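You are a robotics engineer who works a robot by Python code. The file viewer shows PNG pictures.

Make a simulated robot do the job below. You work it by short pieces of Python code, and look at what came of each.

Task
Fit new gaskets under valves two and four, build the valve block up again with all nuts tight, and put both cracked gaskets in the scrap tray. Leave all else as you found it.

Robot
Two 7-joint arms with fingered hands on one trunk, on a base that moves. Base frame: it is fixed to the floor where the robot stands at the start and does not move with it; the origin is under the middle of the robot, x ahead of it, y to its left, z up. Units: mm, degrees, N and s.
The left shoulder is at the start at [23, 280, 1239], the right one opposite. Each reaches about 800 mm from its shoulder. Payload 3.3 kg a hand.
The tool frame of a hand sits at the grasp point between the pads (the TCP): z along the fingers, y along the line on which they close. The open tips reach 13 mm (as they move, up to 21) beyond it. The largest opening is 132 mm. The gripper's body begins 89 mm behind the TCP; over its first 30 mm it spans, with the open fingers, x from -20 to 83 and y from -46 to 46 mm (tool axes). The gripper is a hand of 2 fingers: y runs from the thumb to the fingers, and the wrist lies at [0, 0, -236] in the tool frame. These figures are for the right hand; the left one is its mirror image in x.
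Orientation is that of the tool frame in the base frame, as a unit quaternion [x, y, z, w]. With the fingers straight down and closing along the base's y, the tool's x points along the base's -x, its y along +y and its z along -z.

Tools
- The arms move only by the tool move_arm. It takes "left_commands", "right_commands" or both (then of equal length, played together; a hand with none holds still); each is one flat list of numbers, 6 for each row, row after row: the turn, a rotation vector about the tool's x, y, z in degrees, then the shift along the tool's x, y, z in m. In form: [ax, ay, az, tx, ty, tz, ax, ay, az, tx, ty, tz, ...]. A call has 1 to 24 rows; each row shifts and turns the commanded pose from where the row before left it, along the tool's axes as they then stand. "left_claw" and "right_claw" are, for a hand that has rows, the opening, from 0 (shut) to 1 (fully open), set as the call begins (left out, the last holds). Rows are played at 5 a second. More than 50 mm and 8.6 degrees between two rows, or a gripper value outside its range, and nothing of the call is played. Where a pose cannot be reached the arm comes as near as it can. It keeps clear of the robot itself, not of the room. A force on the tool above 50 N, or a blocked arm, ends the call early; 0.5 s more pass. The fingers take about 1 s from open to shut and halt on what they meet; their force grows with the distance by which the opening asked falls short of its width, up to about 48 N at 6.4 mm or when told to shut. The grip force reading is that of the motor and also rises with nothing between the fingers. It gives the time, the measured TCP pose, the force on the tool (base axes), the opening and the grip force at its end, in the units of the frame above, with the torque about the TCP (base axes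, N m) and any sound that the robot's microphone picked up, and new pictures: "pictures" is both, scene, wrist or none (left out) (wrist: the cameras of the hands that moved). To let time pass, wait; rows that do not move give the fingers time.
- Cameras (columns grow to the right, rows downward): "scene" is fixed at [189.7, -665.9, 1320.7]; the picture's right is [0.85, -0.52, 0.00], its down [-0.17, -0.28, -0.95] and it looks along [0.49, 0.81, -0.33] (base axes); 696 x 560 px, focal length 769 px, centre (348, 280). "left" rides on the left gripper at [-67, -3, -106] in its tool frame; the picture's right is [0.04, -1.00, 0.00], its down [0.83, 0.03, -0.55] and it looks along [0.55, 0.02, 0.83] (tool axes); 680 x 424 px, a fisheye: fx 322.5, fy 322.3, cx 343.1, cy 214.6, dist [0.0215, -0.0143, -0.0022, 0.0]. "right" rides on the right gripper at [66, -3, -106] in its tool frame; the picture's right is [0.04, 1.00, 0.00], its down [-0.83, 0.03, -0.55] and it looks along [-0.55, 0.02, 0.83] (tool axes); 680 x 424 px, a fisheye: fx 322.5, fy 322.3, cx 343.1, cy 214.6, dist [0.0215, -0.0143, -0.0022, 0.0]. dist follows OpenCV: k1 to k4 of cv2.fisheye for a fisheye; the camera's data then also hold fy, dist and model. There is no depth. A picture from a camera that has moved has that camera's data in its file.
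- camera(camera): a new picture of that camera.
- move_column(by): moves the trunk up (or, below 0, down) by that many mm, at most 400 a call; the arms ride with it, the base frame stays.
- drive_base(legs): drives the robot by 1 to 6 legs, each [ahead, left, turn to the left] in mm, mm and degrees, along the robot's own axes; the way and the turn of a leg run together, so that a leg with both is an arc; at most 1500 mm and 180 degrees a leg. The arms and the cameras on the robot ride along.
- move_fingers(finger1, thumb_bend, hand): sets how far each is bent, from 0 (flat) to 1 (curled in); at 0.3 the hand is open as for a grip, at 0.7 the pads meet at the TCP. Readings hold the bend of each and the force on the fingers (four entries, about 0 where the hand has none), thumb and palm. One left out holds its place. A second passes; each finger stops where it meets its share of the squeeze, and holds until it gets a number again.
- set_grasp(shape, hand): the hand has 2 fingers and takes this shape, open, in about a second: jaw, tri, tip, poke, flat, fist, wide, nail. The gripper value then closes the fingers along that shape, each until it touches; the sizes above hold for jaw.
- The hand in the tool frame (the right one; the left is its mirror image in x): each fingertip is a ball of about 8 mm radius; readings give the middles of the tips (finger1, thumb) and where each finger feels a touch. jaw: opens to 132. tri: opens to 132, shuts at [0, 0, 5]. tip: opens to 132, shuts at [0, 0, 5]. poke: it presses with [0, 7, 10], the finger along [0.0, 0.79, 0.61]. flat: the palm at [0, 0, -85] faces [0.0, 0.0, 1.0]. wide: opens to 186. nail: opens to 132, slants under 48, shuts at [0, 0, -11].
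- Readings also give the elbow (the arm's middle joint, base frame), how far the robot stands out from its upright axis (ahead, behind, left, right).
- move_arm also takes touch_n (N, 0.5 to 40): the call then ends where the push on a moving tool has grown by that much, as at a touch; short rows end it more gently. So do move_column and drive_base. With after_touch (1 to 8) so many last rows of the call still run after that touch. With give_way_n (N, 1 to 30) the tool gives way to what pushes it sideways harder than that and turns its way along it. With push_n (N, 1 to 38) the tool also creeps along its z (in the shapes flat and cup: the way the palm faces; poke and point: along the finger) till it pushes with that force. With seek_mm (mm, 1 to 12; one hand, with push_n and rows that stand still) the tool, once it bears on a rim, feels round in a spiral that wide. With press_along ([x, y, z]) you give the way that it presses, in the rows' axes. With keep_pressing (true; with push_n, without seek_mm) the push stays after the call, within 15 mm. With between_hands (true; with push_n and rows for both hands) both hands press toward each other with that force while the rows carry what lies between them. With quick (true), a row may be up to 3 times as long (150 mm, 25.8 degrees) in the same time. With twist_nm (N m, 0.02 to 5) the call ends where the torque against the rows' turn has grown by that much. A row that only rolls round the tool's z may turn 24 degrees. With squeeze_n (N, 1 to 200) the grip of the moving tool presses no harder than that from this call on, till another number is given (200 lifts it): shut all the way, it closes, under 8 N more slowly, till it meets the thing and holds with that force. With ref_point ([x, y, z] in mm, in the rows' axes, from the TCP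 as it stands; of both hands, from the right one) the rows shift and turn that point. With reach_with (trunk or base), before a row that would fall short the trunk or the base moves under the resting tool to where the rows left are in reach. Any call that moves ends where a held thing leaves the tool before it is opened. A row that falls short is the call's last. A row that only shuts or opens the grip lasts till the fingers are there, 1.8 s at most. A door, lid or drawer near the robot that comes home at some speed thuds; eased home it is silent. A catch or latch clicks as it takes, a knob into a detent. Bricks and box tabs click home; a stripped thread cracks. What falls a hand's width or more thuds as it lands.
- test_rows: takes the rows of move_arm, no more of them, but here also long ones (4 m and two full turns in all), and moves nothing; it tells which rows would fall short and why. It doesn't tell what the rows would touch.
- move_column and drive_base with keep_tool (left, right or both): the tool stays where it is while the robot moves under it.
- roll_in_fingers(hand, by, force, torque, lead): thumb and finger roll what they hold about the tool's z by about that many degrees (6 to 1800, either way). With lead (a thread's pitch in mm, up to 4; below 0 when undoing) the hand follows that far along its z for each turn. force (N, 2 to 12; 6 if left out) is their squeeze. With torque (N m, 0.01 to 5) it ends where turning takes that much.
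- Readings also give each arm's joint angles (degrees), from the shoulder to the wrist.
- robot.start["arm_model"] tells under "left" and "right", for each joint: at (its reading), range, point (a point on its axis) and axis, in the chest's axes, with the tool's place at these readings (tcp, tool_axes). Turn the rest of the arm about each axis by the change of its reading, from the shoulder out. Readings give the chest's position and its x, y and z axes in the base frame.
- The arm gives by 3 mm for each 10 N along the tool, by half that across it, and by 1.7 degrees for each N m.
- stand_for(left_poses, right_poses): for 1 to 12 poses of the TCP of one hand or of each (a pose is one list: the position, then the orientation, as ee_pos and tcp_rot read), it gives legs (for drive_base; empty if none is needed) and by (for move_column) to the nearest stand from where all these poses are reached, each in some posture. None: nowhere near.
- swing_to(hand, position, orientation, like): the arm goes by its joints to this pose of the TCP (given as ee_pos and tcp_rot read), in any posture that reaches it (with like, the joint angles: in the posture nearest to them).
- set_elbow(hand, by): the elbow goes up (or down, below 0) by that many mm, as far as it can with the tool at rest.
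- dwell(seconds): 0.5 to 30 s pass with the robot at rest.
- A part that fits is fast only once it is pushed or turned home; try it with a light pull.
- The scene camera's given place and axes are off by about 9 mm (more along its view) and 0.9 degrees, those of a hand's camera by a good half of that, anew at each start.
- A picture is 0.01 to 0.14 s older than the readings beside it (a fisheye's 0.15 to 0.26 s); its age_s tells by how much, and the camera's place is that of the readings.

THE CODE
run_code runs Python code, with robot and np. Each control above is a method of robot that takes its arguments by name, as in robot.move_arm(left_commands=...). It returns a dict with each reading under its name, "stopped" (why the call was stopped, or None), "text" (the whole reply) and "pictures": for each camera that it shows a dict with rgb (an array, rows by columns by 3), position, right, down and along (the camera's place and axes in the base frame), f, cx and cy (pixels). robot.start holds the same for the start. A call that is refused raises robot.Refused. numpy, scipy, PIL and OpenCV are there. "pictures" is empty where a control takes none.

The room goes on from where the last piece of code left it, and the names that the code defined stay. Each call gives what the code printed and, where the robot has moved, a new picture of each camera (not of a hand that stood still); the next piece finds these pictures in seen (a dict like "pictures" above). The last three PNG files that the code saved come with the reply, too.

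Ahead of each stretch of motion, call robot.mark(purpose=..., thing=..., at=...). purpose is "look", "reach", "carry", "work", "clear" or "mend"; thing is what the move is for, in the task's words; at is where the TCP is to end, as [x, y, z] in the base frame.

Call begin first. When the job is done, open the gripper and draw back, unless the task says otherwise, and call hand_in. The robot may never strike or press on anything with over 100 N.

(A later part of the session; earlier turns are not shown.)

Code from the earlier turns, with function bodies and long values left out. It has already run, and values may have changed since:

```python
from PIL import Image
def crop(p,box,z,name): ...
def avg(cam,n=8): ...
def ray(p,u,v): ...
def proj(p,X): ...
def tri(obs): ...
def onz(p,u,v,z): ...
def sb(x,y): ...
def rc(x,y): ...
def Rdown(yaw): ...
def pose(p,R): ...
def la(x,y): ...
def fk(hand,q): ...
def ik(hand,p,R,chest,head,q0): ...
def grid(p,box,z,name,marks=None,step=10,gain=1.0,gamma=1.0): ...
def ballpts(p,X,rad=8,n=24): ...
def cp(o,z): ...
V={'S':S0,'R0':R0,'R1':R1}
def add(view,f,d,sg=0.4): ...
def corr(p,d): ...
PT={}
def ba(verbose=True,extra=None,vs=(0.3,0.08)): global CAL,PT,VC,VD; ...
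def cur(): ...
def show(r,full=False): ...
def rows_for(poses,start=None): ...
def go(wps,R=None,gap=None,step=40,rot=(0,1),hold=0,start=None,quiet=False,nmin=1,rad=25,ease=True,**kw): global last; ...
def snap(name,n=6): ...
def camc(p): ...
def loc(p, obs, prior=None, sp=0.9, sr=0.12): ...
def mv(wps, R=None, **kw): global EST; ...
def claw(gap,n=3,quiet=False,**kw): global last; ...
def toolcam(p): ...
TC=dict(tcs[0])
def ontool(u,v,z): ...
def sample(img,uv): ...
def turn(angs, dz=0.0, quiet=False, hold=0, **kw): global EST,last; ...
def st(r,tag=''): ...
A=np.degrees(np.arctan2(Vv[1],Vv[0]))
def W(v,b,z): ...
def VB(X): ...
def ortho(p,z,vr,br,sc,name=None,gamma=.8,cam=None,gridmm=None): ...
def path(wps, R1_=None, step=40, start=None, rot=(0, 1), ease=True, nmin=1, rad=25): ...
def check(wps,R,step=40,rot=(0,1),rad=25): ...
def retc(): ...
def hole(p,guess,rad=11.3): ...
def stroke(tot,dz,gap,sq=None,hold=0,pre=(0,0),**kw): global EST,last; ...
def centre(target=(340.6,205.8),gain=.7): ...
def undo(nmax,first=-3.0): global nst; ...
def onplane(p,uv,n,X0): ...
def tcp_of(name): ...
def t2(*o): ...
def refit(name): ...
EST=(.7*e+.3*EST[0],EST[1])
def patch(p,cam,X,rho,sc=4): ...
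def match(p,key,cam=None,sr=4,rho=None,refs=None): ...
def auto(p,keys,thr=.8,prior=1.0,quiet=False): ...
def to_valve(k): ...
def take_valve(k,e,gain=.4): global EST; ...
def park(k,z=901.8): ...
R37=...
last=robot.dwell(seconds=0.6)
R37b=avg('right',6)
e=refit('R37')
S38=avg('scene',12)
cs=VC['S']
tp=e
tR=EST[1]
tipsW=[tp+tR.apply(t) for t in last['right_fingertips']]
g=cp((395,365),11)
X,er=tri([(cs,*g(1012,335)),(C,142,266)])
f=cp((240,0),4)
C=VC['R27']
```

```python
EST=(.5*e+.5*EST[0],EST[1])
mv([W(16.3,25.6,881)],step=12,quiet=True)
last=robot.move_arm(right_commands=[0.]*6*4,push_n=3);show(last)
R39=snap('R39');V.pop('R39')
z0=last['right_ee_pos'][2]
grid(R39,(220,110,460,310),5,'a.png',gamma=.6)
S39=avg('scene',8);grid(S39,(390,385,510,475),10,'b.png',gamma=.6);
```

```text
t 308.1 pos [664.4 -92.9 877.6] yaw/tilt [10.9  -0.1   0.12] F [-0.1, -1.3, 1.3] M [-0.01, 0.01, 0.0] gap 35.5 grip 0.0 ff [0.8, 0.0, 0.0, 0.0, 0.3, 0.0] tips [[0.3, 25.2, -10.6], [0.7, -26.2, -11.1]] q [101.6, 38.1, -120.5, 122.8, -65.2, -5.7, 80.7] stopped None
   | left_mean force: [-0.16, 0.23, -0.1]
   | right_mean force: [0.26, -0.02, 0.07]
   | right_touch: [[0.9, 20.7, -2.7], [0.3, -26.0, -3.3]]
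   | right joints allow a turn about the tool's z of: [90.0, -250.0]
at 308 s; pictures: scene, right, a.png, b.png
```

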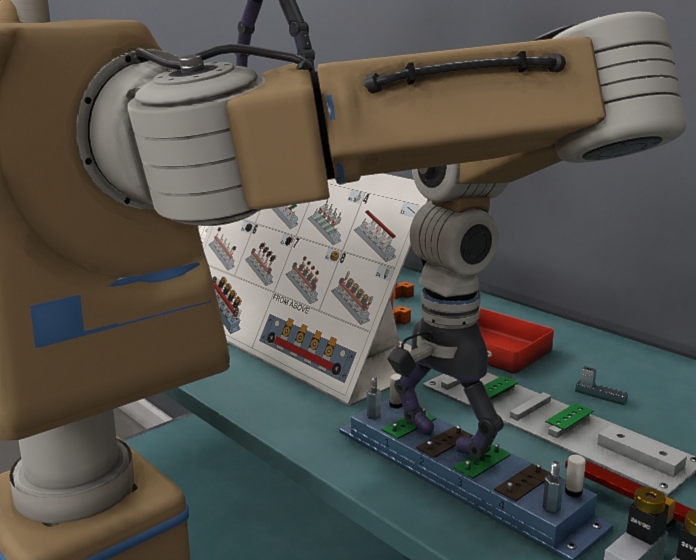

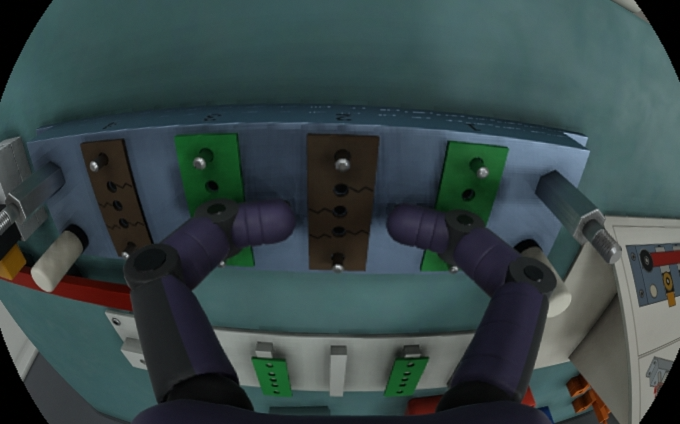

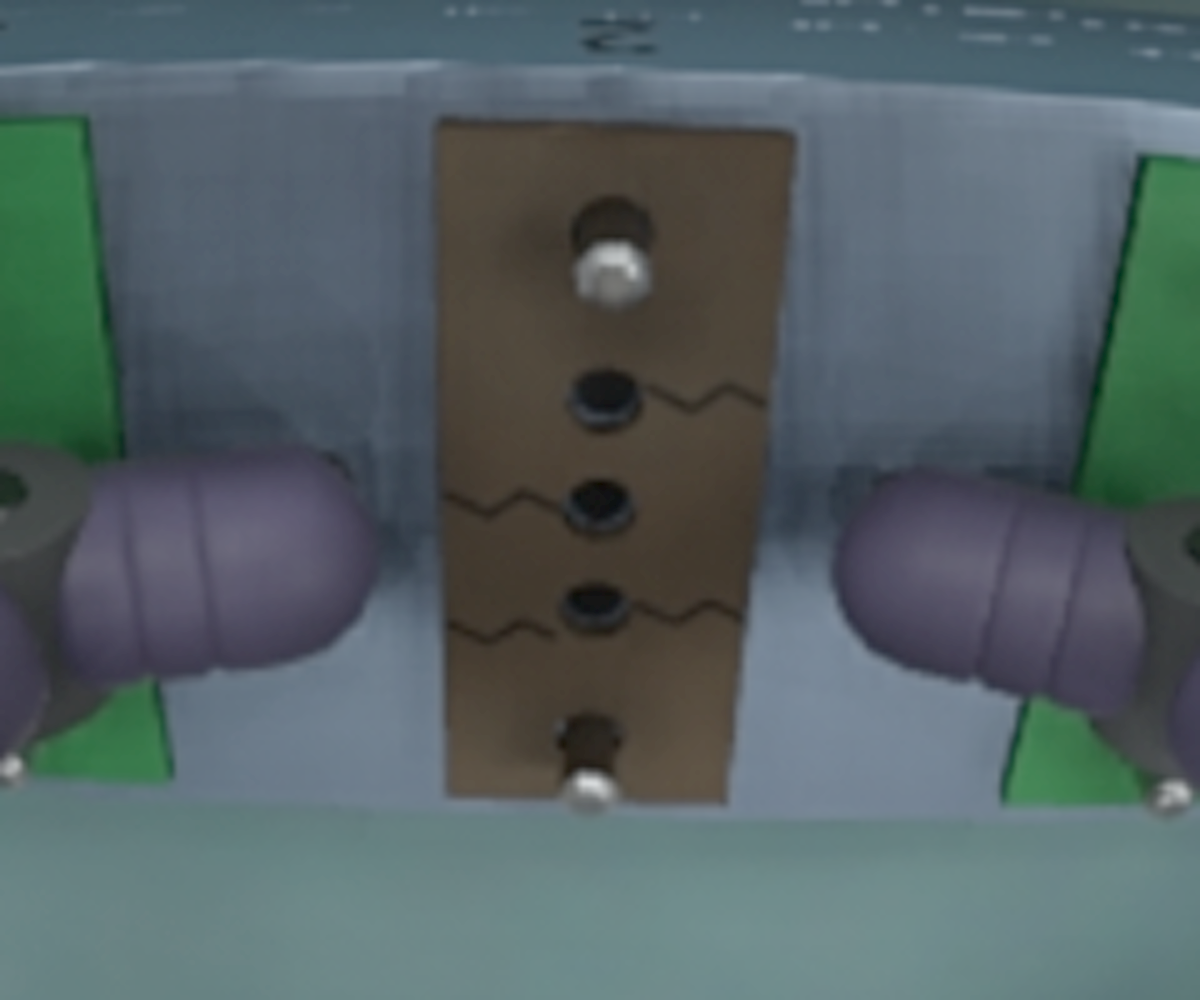

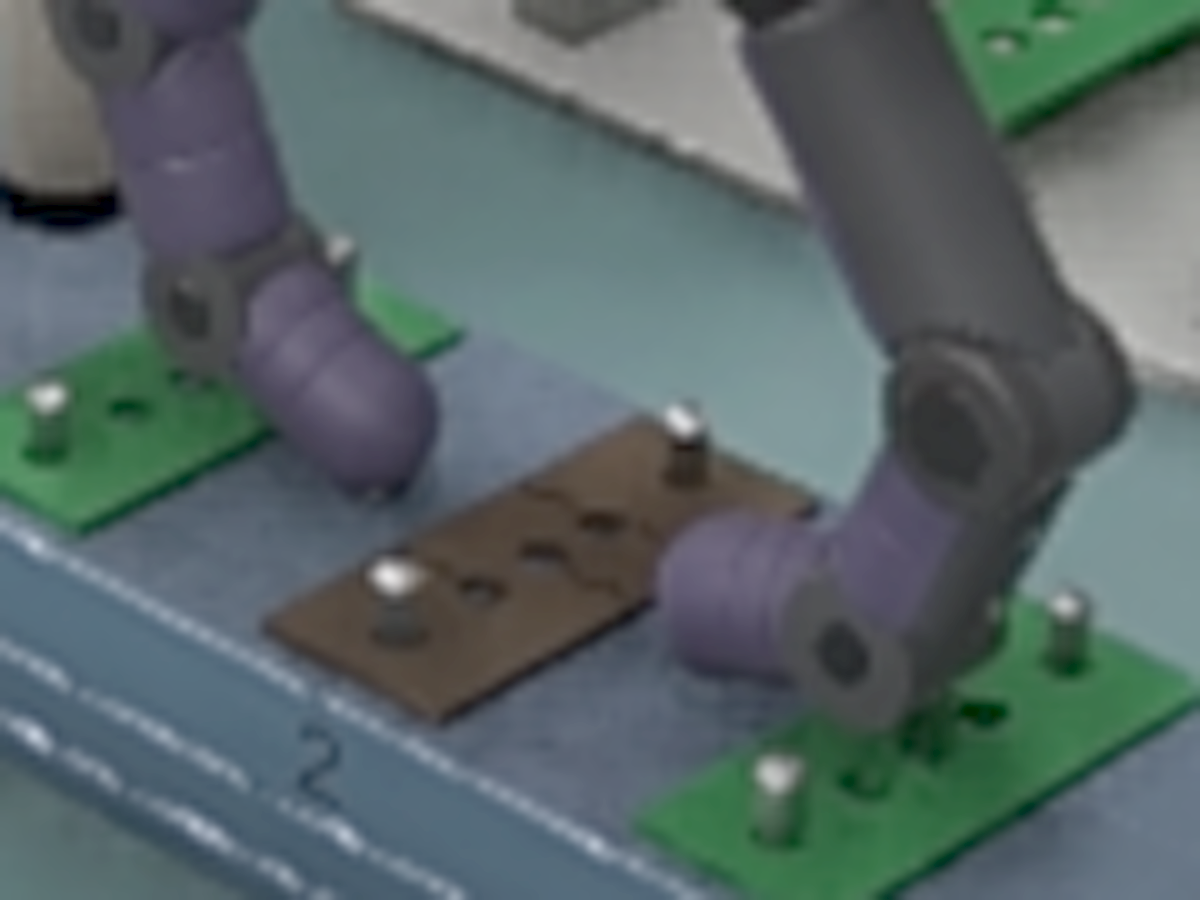

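```python
last=robot.move_arm(right_commands=[0.]*6*3,push_n=3);show(last)
last=robot.move_arm(right_commands=[0.]*6*3,right_claw=0,squeeze_n=5,push_n=3);show(last)
R40=snap('R40');V.pop('R40');S40=avg('scene',6)
EST=(np.r_[EST[0][:2],876.2],EST[1])
if 17<last['right_finger_gap']<30:
    robot.mark(purpose="carry",thing="cracked gasket of valve two",at=list(map(float,W(285,165,885))))
    mv([EST[0]+[0,0,24]],step=8,ease=False,hold=2)
R41=snap('R41');V.pop('R41');S41=avg('scene',6)
Image.fromarray(np.hstack([grid(R40,(260,110,420,310),4,None,gamma=.6),grid(R41,(260,110,420,310),4,None,gamma=.6)])).save('a.png')
Image.fromarray(np.hstack([grid(S40,(400,380,490,475),7,None,gamma=.6),grid(S41,(400,380,490,475),7,None,gamma=.6)])).save('b.png')
```

```text
t 308.8 pos [664.2 -92.9 877.1] yaw/tilt [10.9  -0.1   0.12] F [0.3, -0.4, 3.2] M [-0.04, 0.04, -0.02] gap 36.5 grip 0.1 ff [1.8, 0.0, 0.1, 0.1, 1.8, 0.0] tips [[0.4, 26.4, -10.8], [0.0, -26.0, -12.0]] q [101.5, 38.1, -120.6, 122.7, -65.2, -5.7, 80.5] stopped None
   | left_mean force: [-0.12, 0.08, -0.16]
   | right_mean force: [-0.06, -0.12, 2.25]
   | right_touch: [[1.5, 20.8, -3.0], [0.3, -26.1, -2.4]]
   | right joints allow a turn about the tool's z of: [90.0, -250.0]
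t 309.9 pos [663.5 -91.1 877. ] yaw/tilt [11.02 -0.09  0.24] F [-1.0, 2.4, 2.1] M [0.03, -0.02, -0.01] gap 21.2 grip 5.9 ff [3.9, 0.1, 0.0, 0.0, 0.1, 0.1] tips [[-0.3, 16.1, -10.9], [0.2, -24.4, -11.5]] q [101.5, 38.0, -120.5, 122.7, -65.1, -5.7, 80.6] stopped None
   | left_mean force: [-0.13, 0.07, 0.19]
   | right_mean force: [-0.34, 0.47, 2.1]
   | right_touch: [[-0.1, 12.3, -5.6], -]
   | right joints allow a turn about the tool's z of: [90.0, -250.0]
t 310.6 pos [663.9 -91.2 877.2] yaw/tilt [11.02 -0.1   0.13] F [0.7, 0.6, 2.4] M [-0.01, -0.01, 0.01] gap 19.8 grip 5.5 ff [5.3, 0.0, 0.0, 0.0, 4.5, 0.1] tips [[-0.3, 16.1, -10.9], [0.3, -20.6, -11.8]] q [101.5, 38.0, -120.4, 122.7, -65.3, -5.7, 80.7] stopped stopped in row 1 (right hand): the held thing left the tool; the commanded pose is now the measured one
   | right_touch: [[0.0, 10.7, -3.7], [-0.3, -14.4, -3.4]]
   | right joints allow a turn about the tool's z of: [90.0, -250.0]
   | stopped in row 1 (right hand): the held thing left the tool; the commanded pose is now the measured one
   reading-est [  1.4   2.5 -23. ] [ 0.13 -0.1   0.05]
at 311 s; pictures: scene, right, a.png, b.png
```

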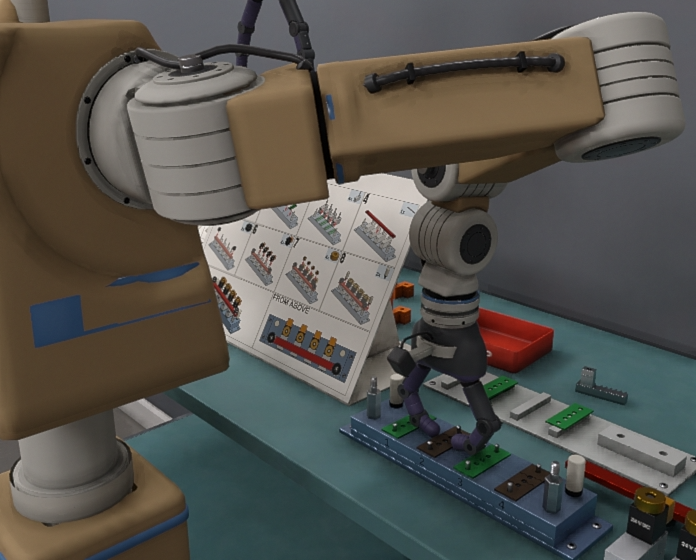

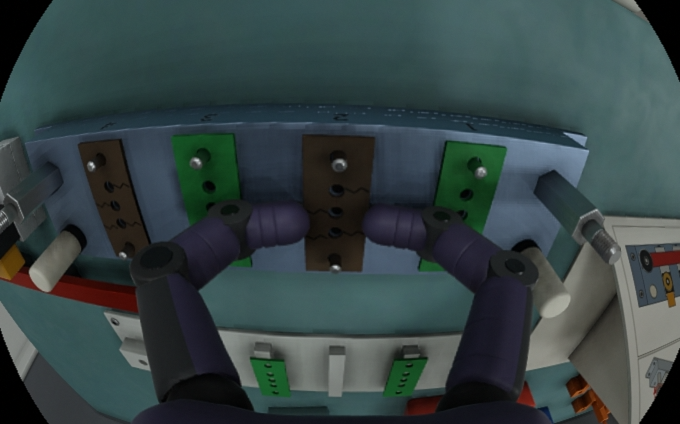

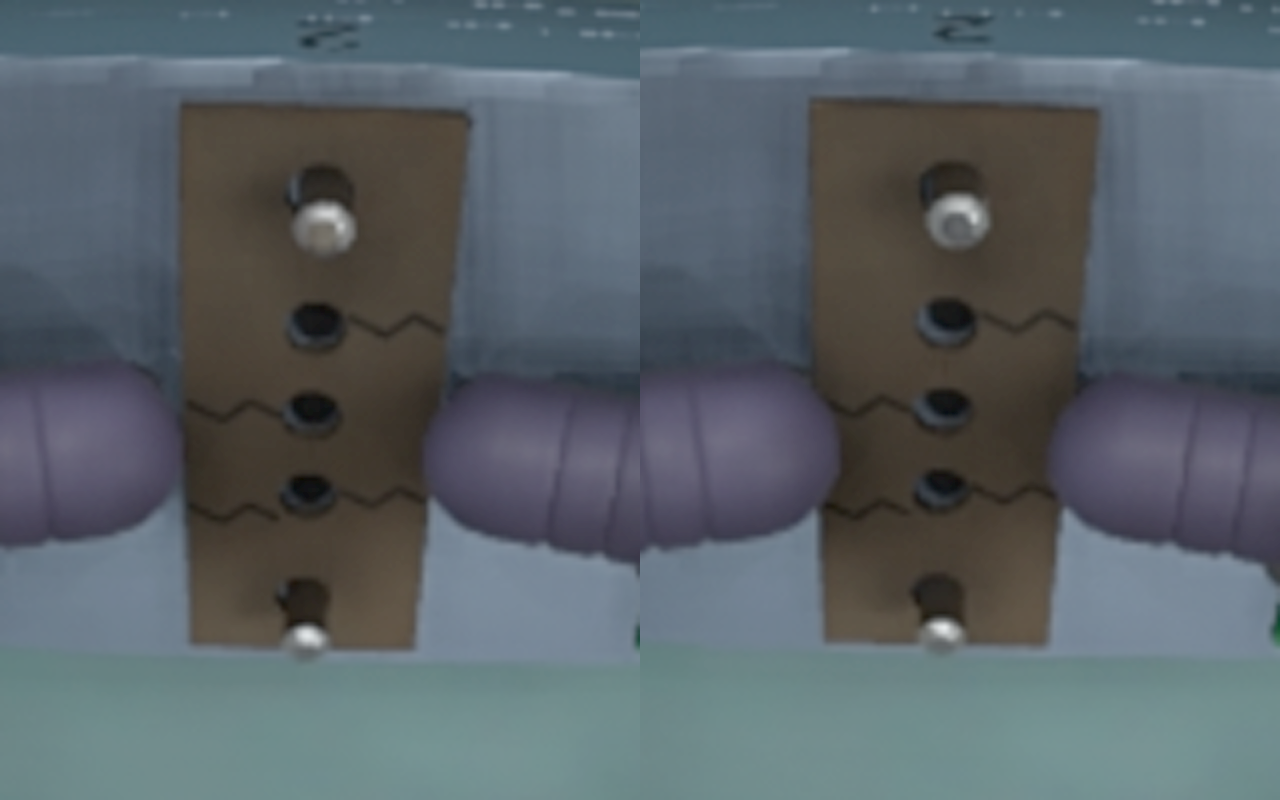

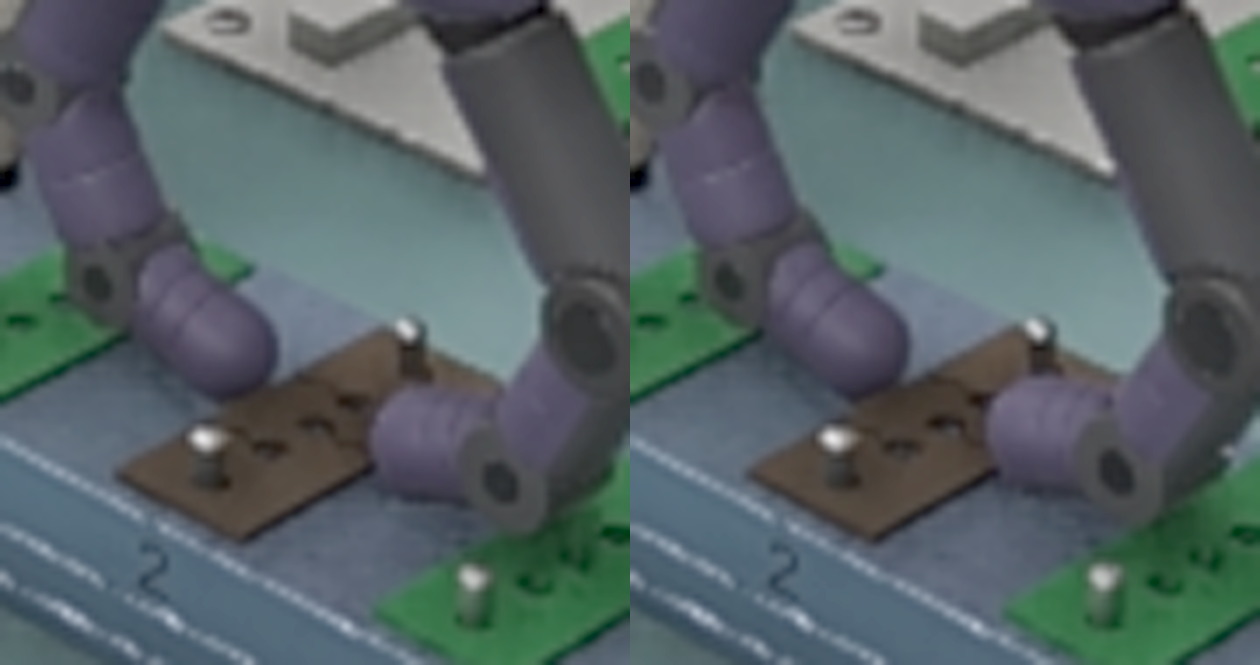

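```python
EST=(np.array([663.4,-91.6,876.8]),EST[1])
mv([EST[0]+[0,0,24]],step=8,ease=False,hold=2)
R41=snap('R41');V.pop('R41');S41=avg('scene',6)
Image.fromarray(np.hstack([grid(R40,(260,110,420,310),4,None,gamma=.6),grid(R41,(260,110,420,310),4,None,gamma=.6)])).save('a.png')
Image.fromarray(np.hstack([grid(S40,(400,380,490,475),7,None,gamma=.6),grid(S41,(400,380,490,475),7,None,gamma=.6)])).save('b.png')
```

```text
t 312.0 pos [663.4 -91.  899.8] yaw/tilt [11.02 -0.1   0.13] F [0.1, -0.2, 1.3] M [0.01, -0.02, 0.01] gap 3.9 grip 0.1 ff [0.0, 0.2, 0.0, 0.0, 0.0, 0.1] tips [[0.3, 7.8, -10.6], [0.1, -12.2, -11.2]] q [104.8, 38.7, -118.6, 124.9, -67.6, -2.3, 82.4] stopped stopped in row 6 (right hand): the held thing left the tool; the commanded pose is now the measured one
   | left_mean force: [-0.92, -0.45, -0.1]
   | right_mean force: [0.27, -0.37, 0.4]
   | right joints allow a turn about the tool's z of: [90.0, -250.0]
   | stopped in row 6 (right hand): the held thing left the tool; the commanded pose is now the measured one
   reading-est [ 0.   0.6 -1. ] [ 0.13 -0.1   0.05]
at 312 s; pictures: scene, right, a.png, b.png
```

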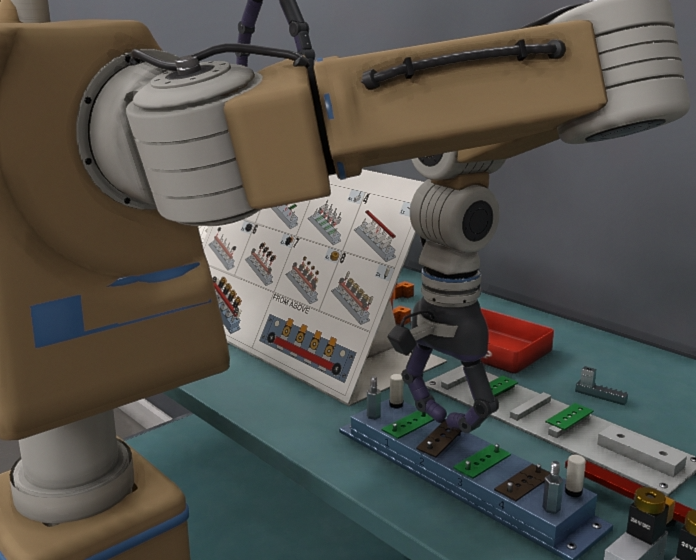

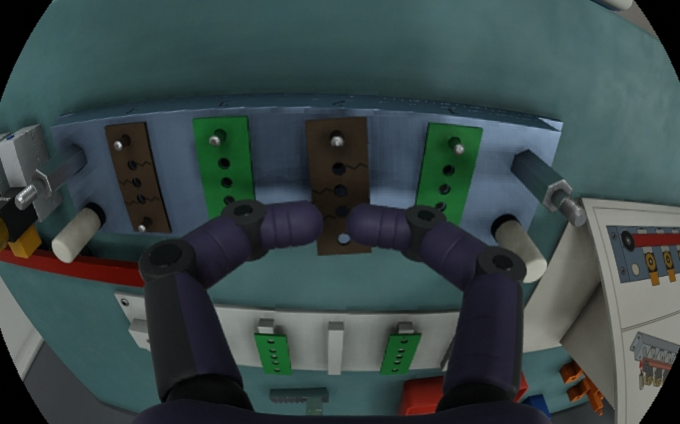

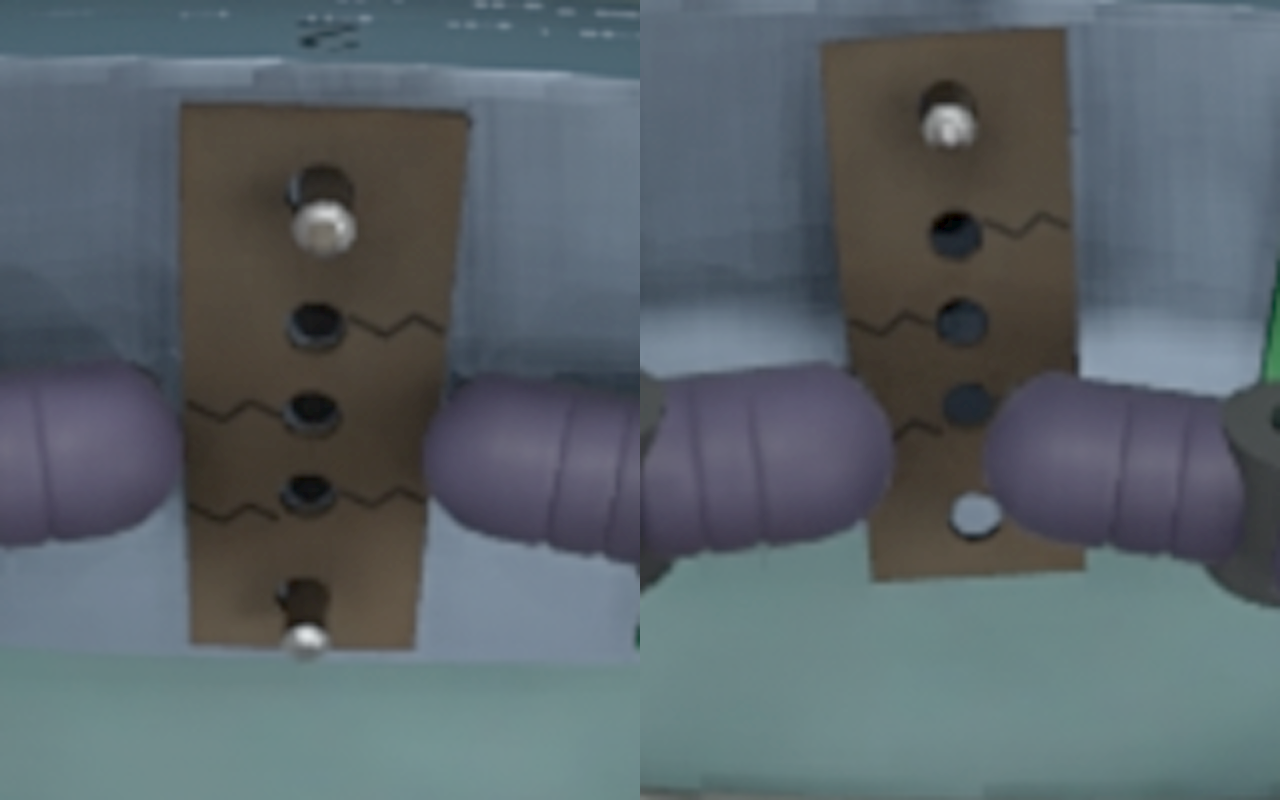

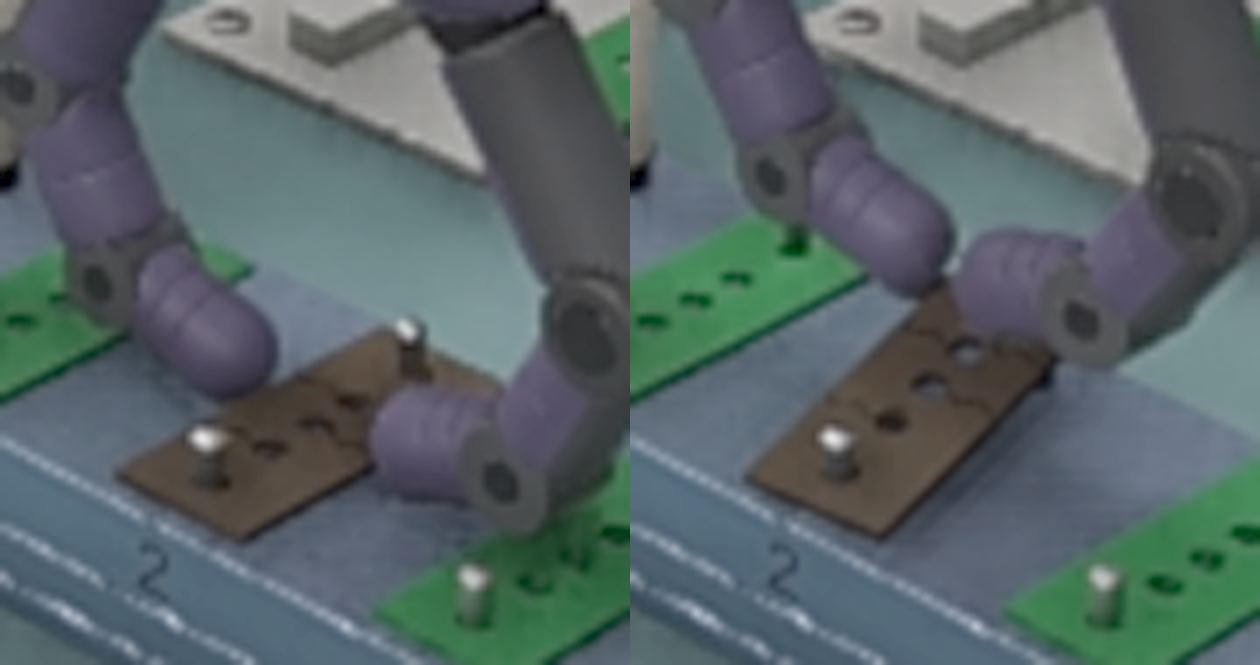

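```python
robot.mark(purpose="mend",thing="cracked gasket of valve two",at=list(map(float,W(16,28,877))))
EST=(np.array([663.4,-91.4,900.2]),EST[1])
claw(37,n=3)
R42=snap('R42',8);V.pop('R42');S42=avg('scene',10)
e=auto(R42,['d2f','d1f','d3f','d4f','d4r','gL0','gL1','gL2','gL3','gL4','gR0','gR1','gR2','gR3','gR4','mFR'],thr=.75,prior=None)
grid(R42,(280,100,400,270),7,'a.png',[proj(R42['cam'],PT[k]) for k in ['d2f','d2r']],gamma=.6)
grid(S42,(405,400,485,465),14,'b.png',gamma=.6);
```

```text
t 313.3 pos [663.2 -91.  899.8] yaw/tilt [11.02 -0.1   0.13] F [0.8, 0.2, 0.0] M [0.01, 0.01, -0.01] gap 35.9 grip 0.0 ff [0.0, 0.1, 0.2, 0.0, 0.0, 0.1] tips [[0.6, 26.1, -11.3], [-0.1, -27.6, -11.0]] q [104.8, 38.7, -118.6, 124.9, -67.6, -2.3, 82.4] stopped None
   | left_mean force: [0.18, -0.19, 0.0]
   | right_mean force: [0.2, 0.24, 0.08]
   | right joints allow a turn about the tool's z of: [90.0, -250.0]
   reading-est [-0.2  0.4 -0.4]
   d2f [337.7 141.8] 0.96 [ 1.1 -0.4] R37
   d1f [459.9 148.8] 0.98 [ 0.9 -0. ] R37
   d3f [215.2 140.7] 0.98 [ 1.  -0.4] R37
   d4f [118.3 144.9] 0.91 [0.9 0.1] R32
   d4r [142.5 227.1] 0.89 [1. 0.] R32
   gL0 [404.7 340. ] 0.86 [ 0.7 -0.2] R2
   gL1 [401.6 349.1] 0.86 [ 0.4 -0.3] R2
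   gL2 [399.5 355.5] 0.86 [ 0.1 -0.4] R2
   gL3 [397.9 361.2] 0.81 [-0.  -0.2] R2
   gL4 [394.8 369.2] 0.84 [ 0.5 -0.6] R2
   gR0 [271.3 340.2] 0.76 [ 0.5 -0.1] R34
   gR1 [273.1 349.4] 0.79 [ 0.8 -0.3] R22
   gR2 [273.8 355.9] 0.8 [ 1.  -1.1] R34
   gR3 [275.7 361.7] 0.85 [ 0.9 -0.6] R34
   gR4 [277.4 369.4] 0.81 [ 1.3 -0.8] R35
   mFR [ 49.6 125.3] 0.74 [ 0.5 -2.5] R27
offset from reading [-1.04 -0.02  0.02 -0.03  0.03 -0.  ] res [ 0.9 -0.6 -1.3  0.3  0.8 -0.3 -1.   0.1 -0.9 -0.3 -0.4  0.1 -0.4  0.4 -0.2  0.6 -0.7  0.8  0.3  0.1 -0.3  0.4 -0.1 -0.1  1.8 -0.3  0.7 -0.1  0.9 -0.6]
fit [ 16.5  28.3 899.8] est [ 17.6  27.7 900.2]
at 313 s; pictures: scene, right, a.png, b.png
```

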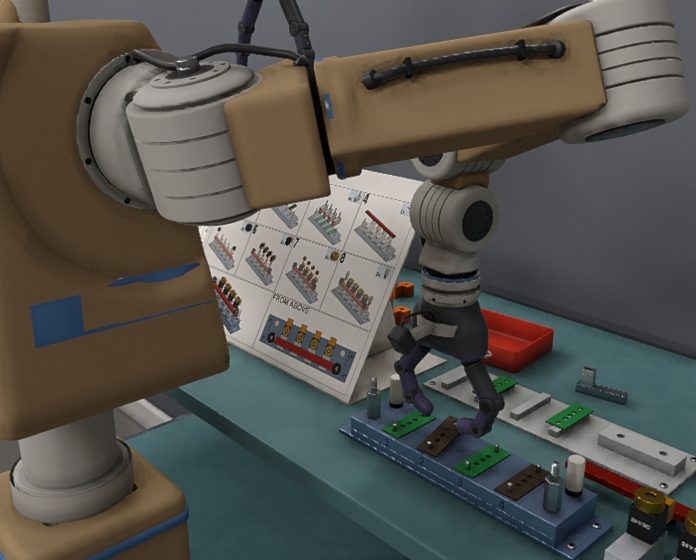

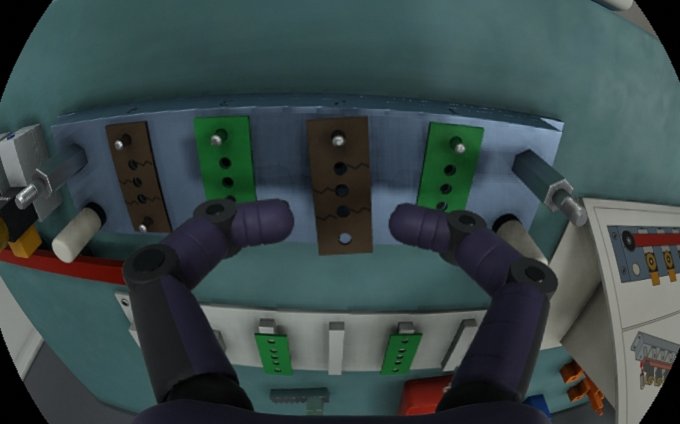

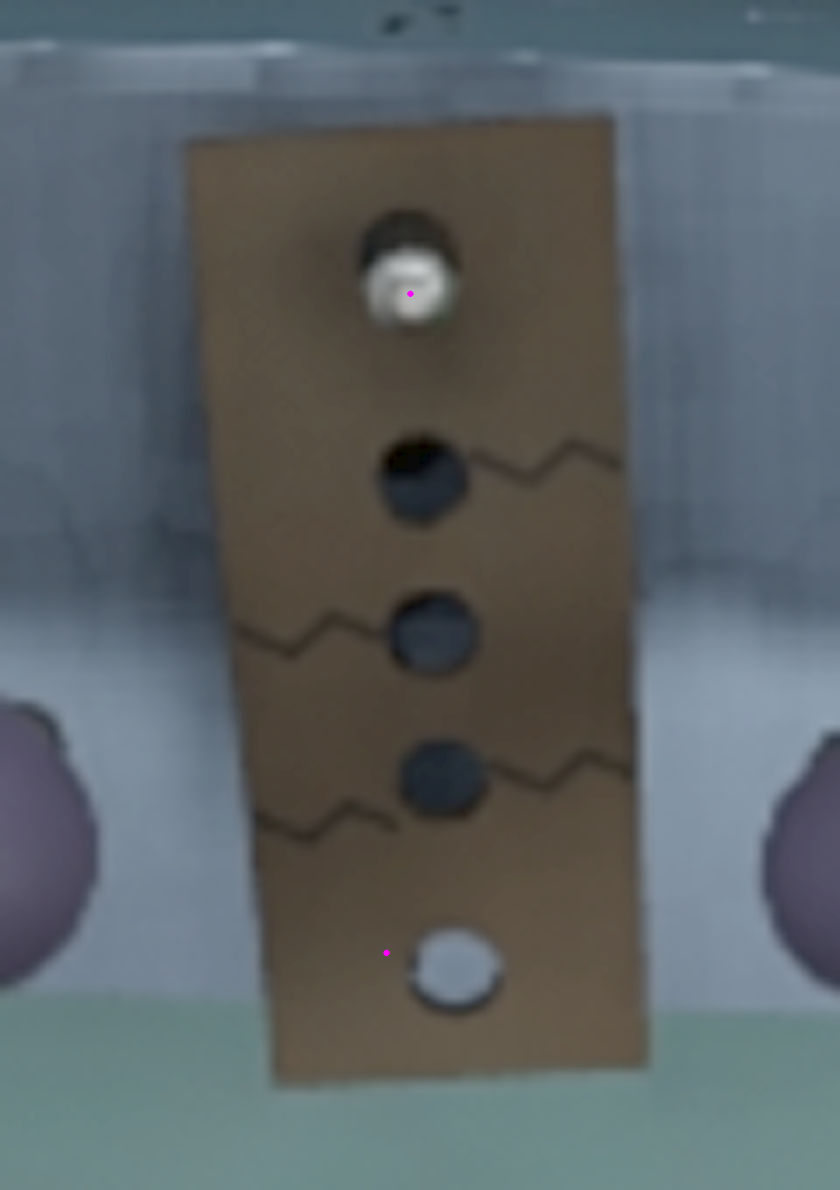

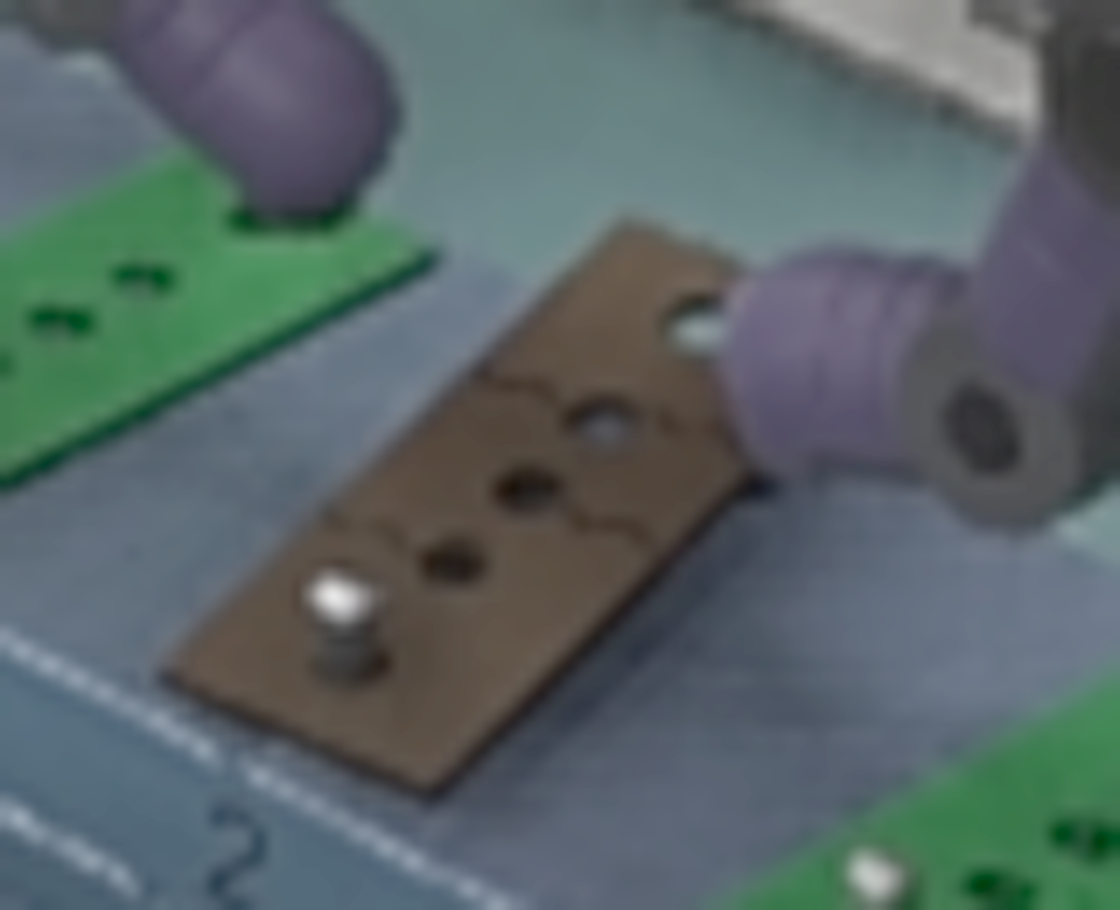

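```python
f=cp((280,100),7);g=cp((405,400),14);C=R42['cam'];cs=VC['S'];G={}
for nm,a,b in [('FR',(186,143),(430,790)),('FL',(613,119),(160,670)),('RL',(650,1067),(625,216)),('hf',(423,479),(453,562)),('hm',(433,633),(527,487)),('hr',(443,779),(601,420))]:
    X,er=tri([(C,*f(*a)),(cs,*g(*b))]);G[nm]=VB(X);print(nm,VB(X).round(1),er)
d=G['RL']-G['FL'];print('yaw',np.degrees(np.arctan2(d[1],d[0])),'pitch',np.degrees(np.arctan2(d[2],np.hypot(*d[:2]))),np.linalg.norm(d))
```

```text
FR [-13.7  11.6 882.2] [array([-0.,  0.]), array([-0.,  0.])]
FL [-15.9  37.1 882. ] [array([-0.3,  0.3]), array([-0.2,  0. ])]
RL [ 46.5  43.8 894.7] [array([ 0., -0.]), array([ 0., -0.])]
hf [  6.1  26.7 887. ] [array([ 0.1, -0.1]), array([ 0., -0.])]
hm [ 15.8  27.6 889.3] [array([ 0., -0.]), array([ 0., -0.])]
hr [ 25.8  28.7 890.7] [array([ 0., -0.]), array([ 0., -0.])]
yaw 6.096254056956384 pitch 11.380967729632403 63.97908045364885
at 313 s; pictures: none, as the robot has not moved
```

```python
EST=(.6*e+.4*EST[0],EST[1])
mv([W(17.5,28.7,877.9)],Rdown(A+5.8),step=8,hold=2)
R43=snap('R43',4);V.pop('R43')
claw(0,n=5,squeeze_n=18)
R44=snap('R44',4);V.pop('R44');S44=avg('scene',6)
Image.fromarray(np.hstack([grid(R43,(260,110,420,310),4,None,gamma=.6),grid(R44,(260,110,420,310),4,None,gamma=.6)])).save('a.png')
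grid(S44,(400,390,490,470),10,'b.png',gamma=.6);
```

```text
t 314.6 pos [664.2 -92.2 878.1] yaw/tilt [16.32 -0.13 -0.1 ] F [-0.2, 0.6, -0.7] M [0.03, -0.04, -0.01] gap 36.3 grip 0.1 ff [0.1, 0.0, 0.0, 0.0, 0.0, 0.0] tips [[0.6, 26.1, -11.3], [-0.1, -27.6, -11.0]] q [101.3, 37.8, -119.9, 122.4, -65.8, -5.6, 75.2] stopped None
   | left_mean force: [-0.35, 0.3, 0.1]
   | right_mean force: [-0.08, -0.27, 0.15]
   | right joints allow a turn about the tool's z of: [100.0, -250.0]
   reading-est [ 1.1 -1.8  0.2] [-0.1  -0.13 -0.44]
t 316.6 pos [663.8 -91.8 878.6] yaw/tilt [16.91 -0.11  0.02] F [0.0, 0.1, -0.2] M [0.01, 0.0, -0.02] gap 20.2 grip 17.6 ff [15.3, 0.1, 0.1, 0.0, 15.2, 0.0] tips [[0.2, 16.2, -12.2], [-0.5, -20.2, -12.5]] q [101.3, 37.8, -119.9, 122.5, -65.8, -5.5, 74.8] stopped None
   | left_mean force: [-0.03, -0.04, -0.01]
   | right_mean force: [-0.08, 0.05, -0.18]
   | right_touch: [[-0.2, 11.4, -12.1], [-1.0, -15.2, -12.0]]
   | right joints allow a turn about the tool's z of: [100.0, -250.0]
   reading-est [ 0.7 -1.4  0.7]
at 317 s; pictures: scene, right, a.png, b.png
```

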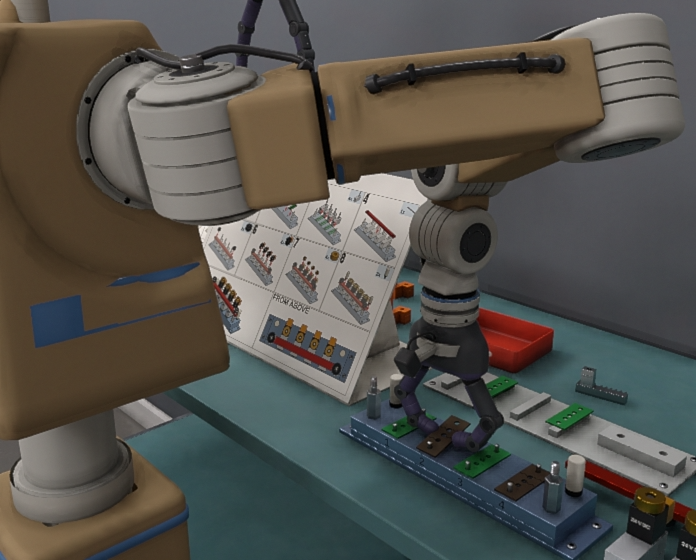

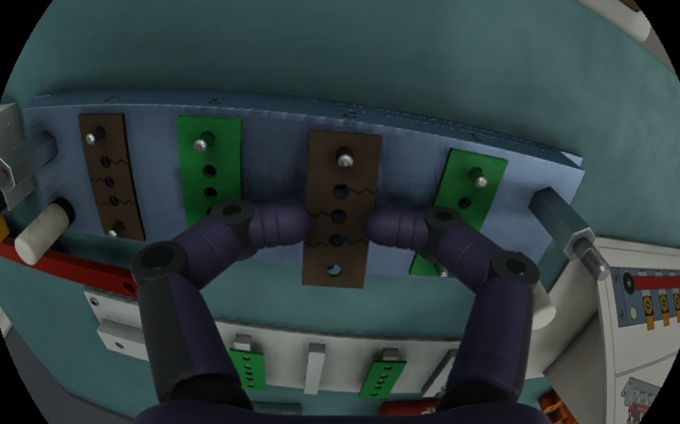

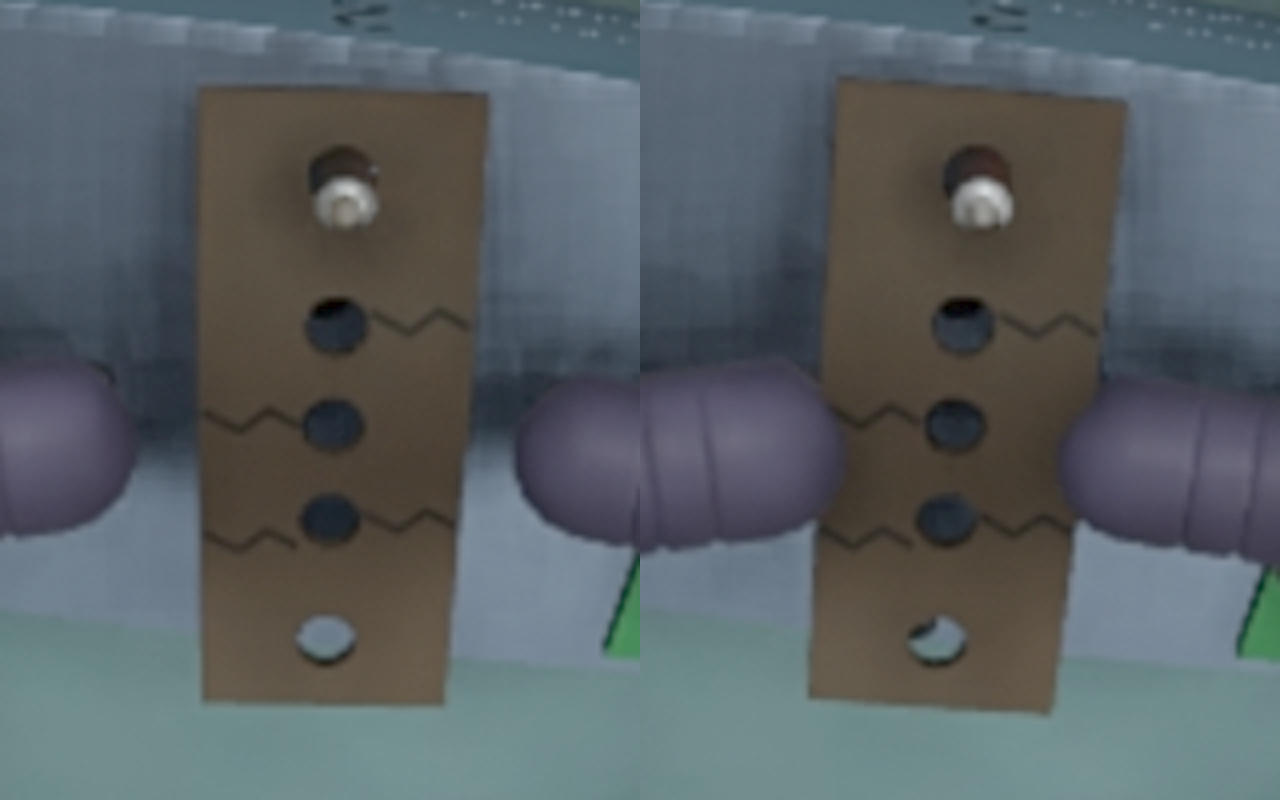

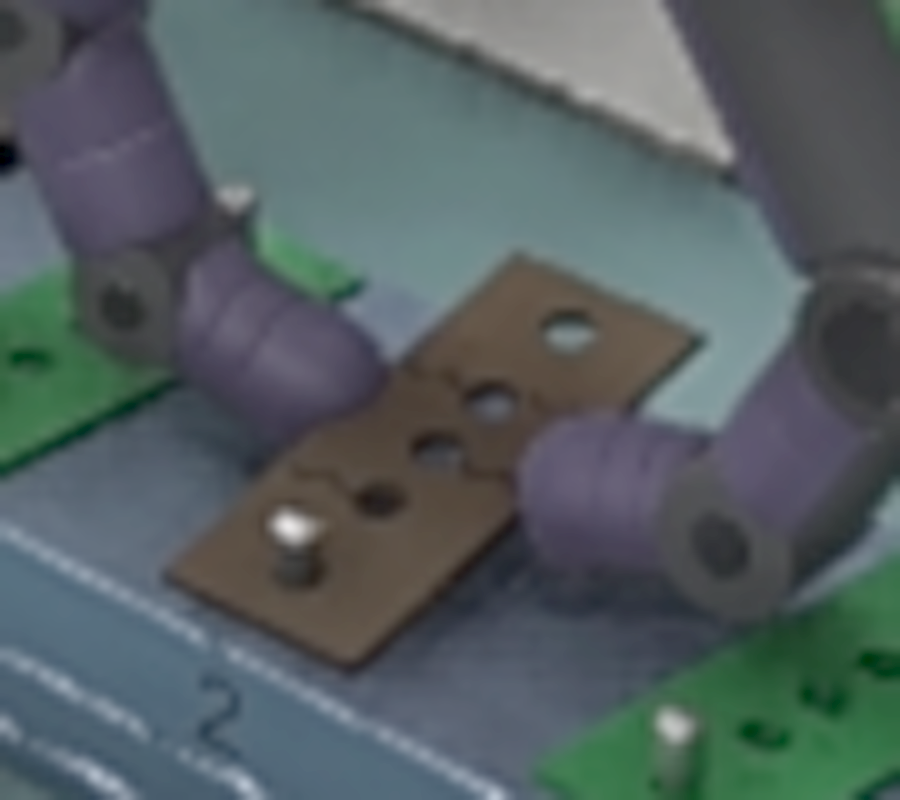

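```python
robot.mark(purpose="carry",thing="cracked gasket of valve two",at=list(map(float,W(285,165,885))))
mv([EST[0]+[0,0,5]],step=2.5,ease=False,hold=2)
R45=snap('R45',4);V.pop('R45');S45=avg('scene',6)
Image.fromarray(np.hstack([grid(R44,(260,110,420,310),4,None,gamma=.6),grid(R45,(260,110,420,310),4,None,gamma=.6)])).save('a.png')
grid(S45,(400,390,490,470),10,'b.png',gamma=.6);
```

```text
t 318.0 pos [664.2 -89.7 883.1] yaw/tilt [16.91 -0.11  0.02] F [-0.3, -0.7, 0.0] M [0.01, -0.03, -0.03] gap 19.8 grip 17.6 ff [15.2, 0.0, 0.0, 0.0, 15.4, 0.0] tips [[0.2, 16.2, -12.2], [-0.5, -20.2, -12.5]] q [102.0, 37.9, -119.5, 123.1, -66.3, -4.9, 75.4] stopped None
   | left_mean force: [-0.12, -0.16, -0.45]
   | right_mean force: [-0.05, 0.15, -0.04]
   | right_touch: [[-0.4, 11.4, -12.3], [0.5, -14.5, -12.1]]
   | right joints allow a turn about the tool's z of: [100.0, -250.0]
   reading-est [1.1 0.7 0.2] [ 0.02 -0.11  0.14]
at 318 s; pictures: scene, right, a.png, b.png
```

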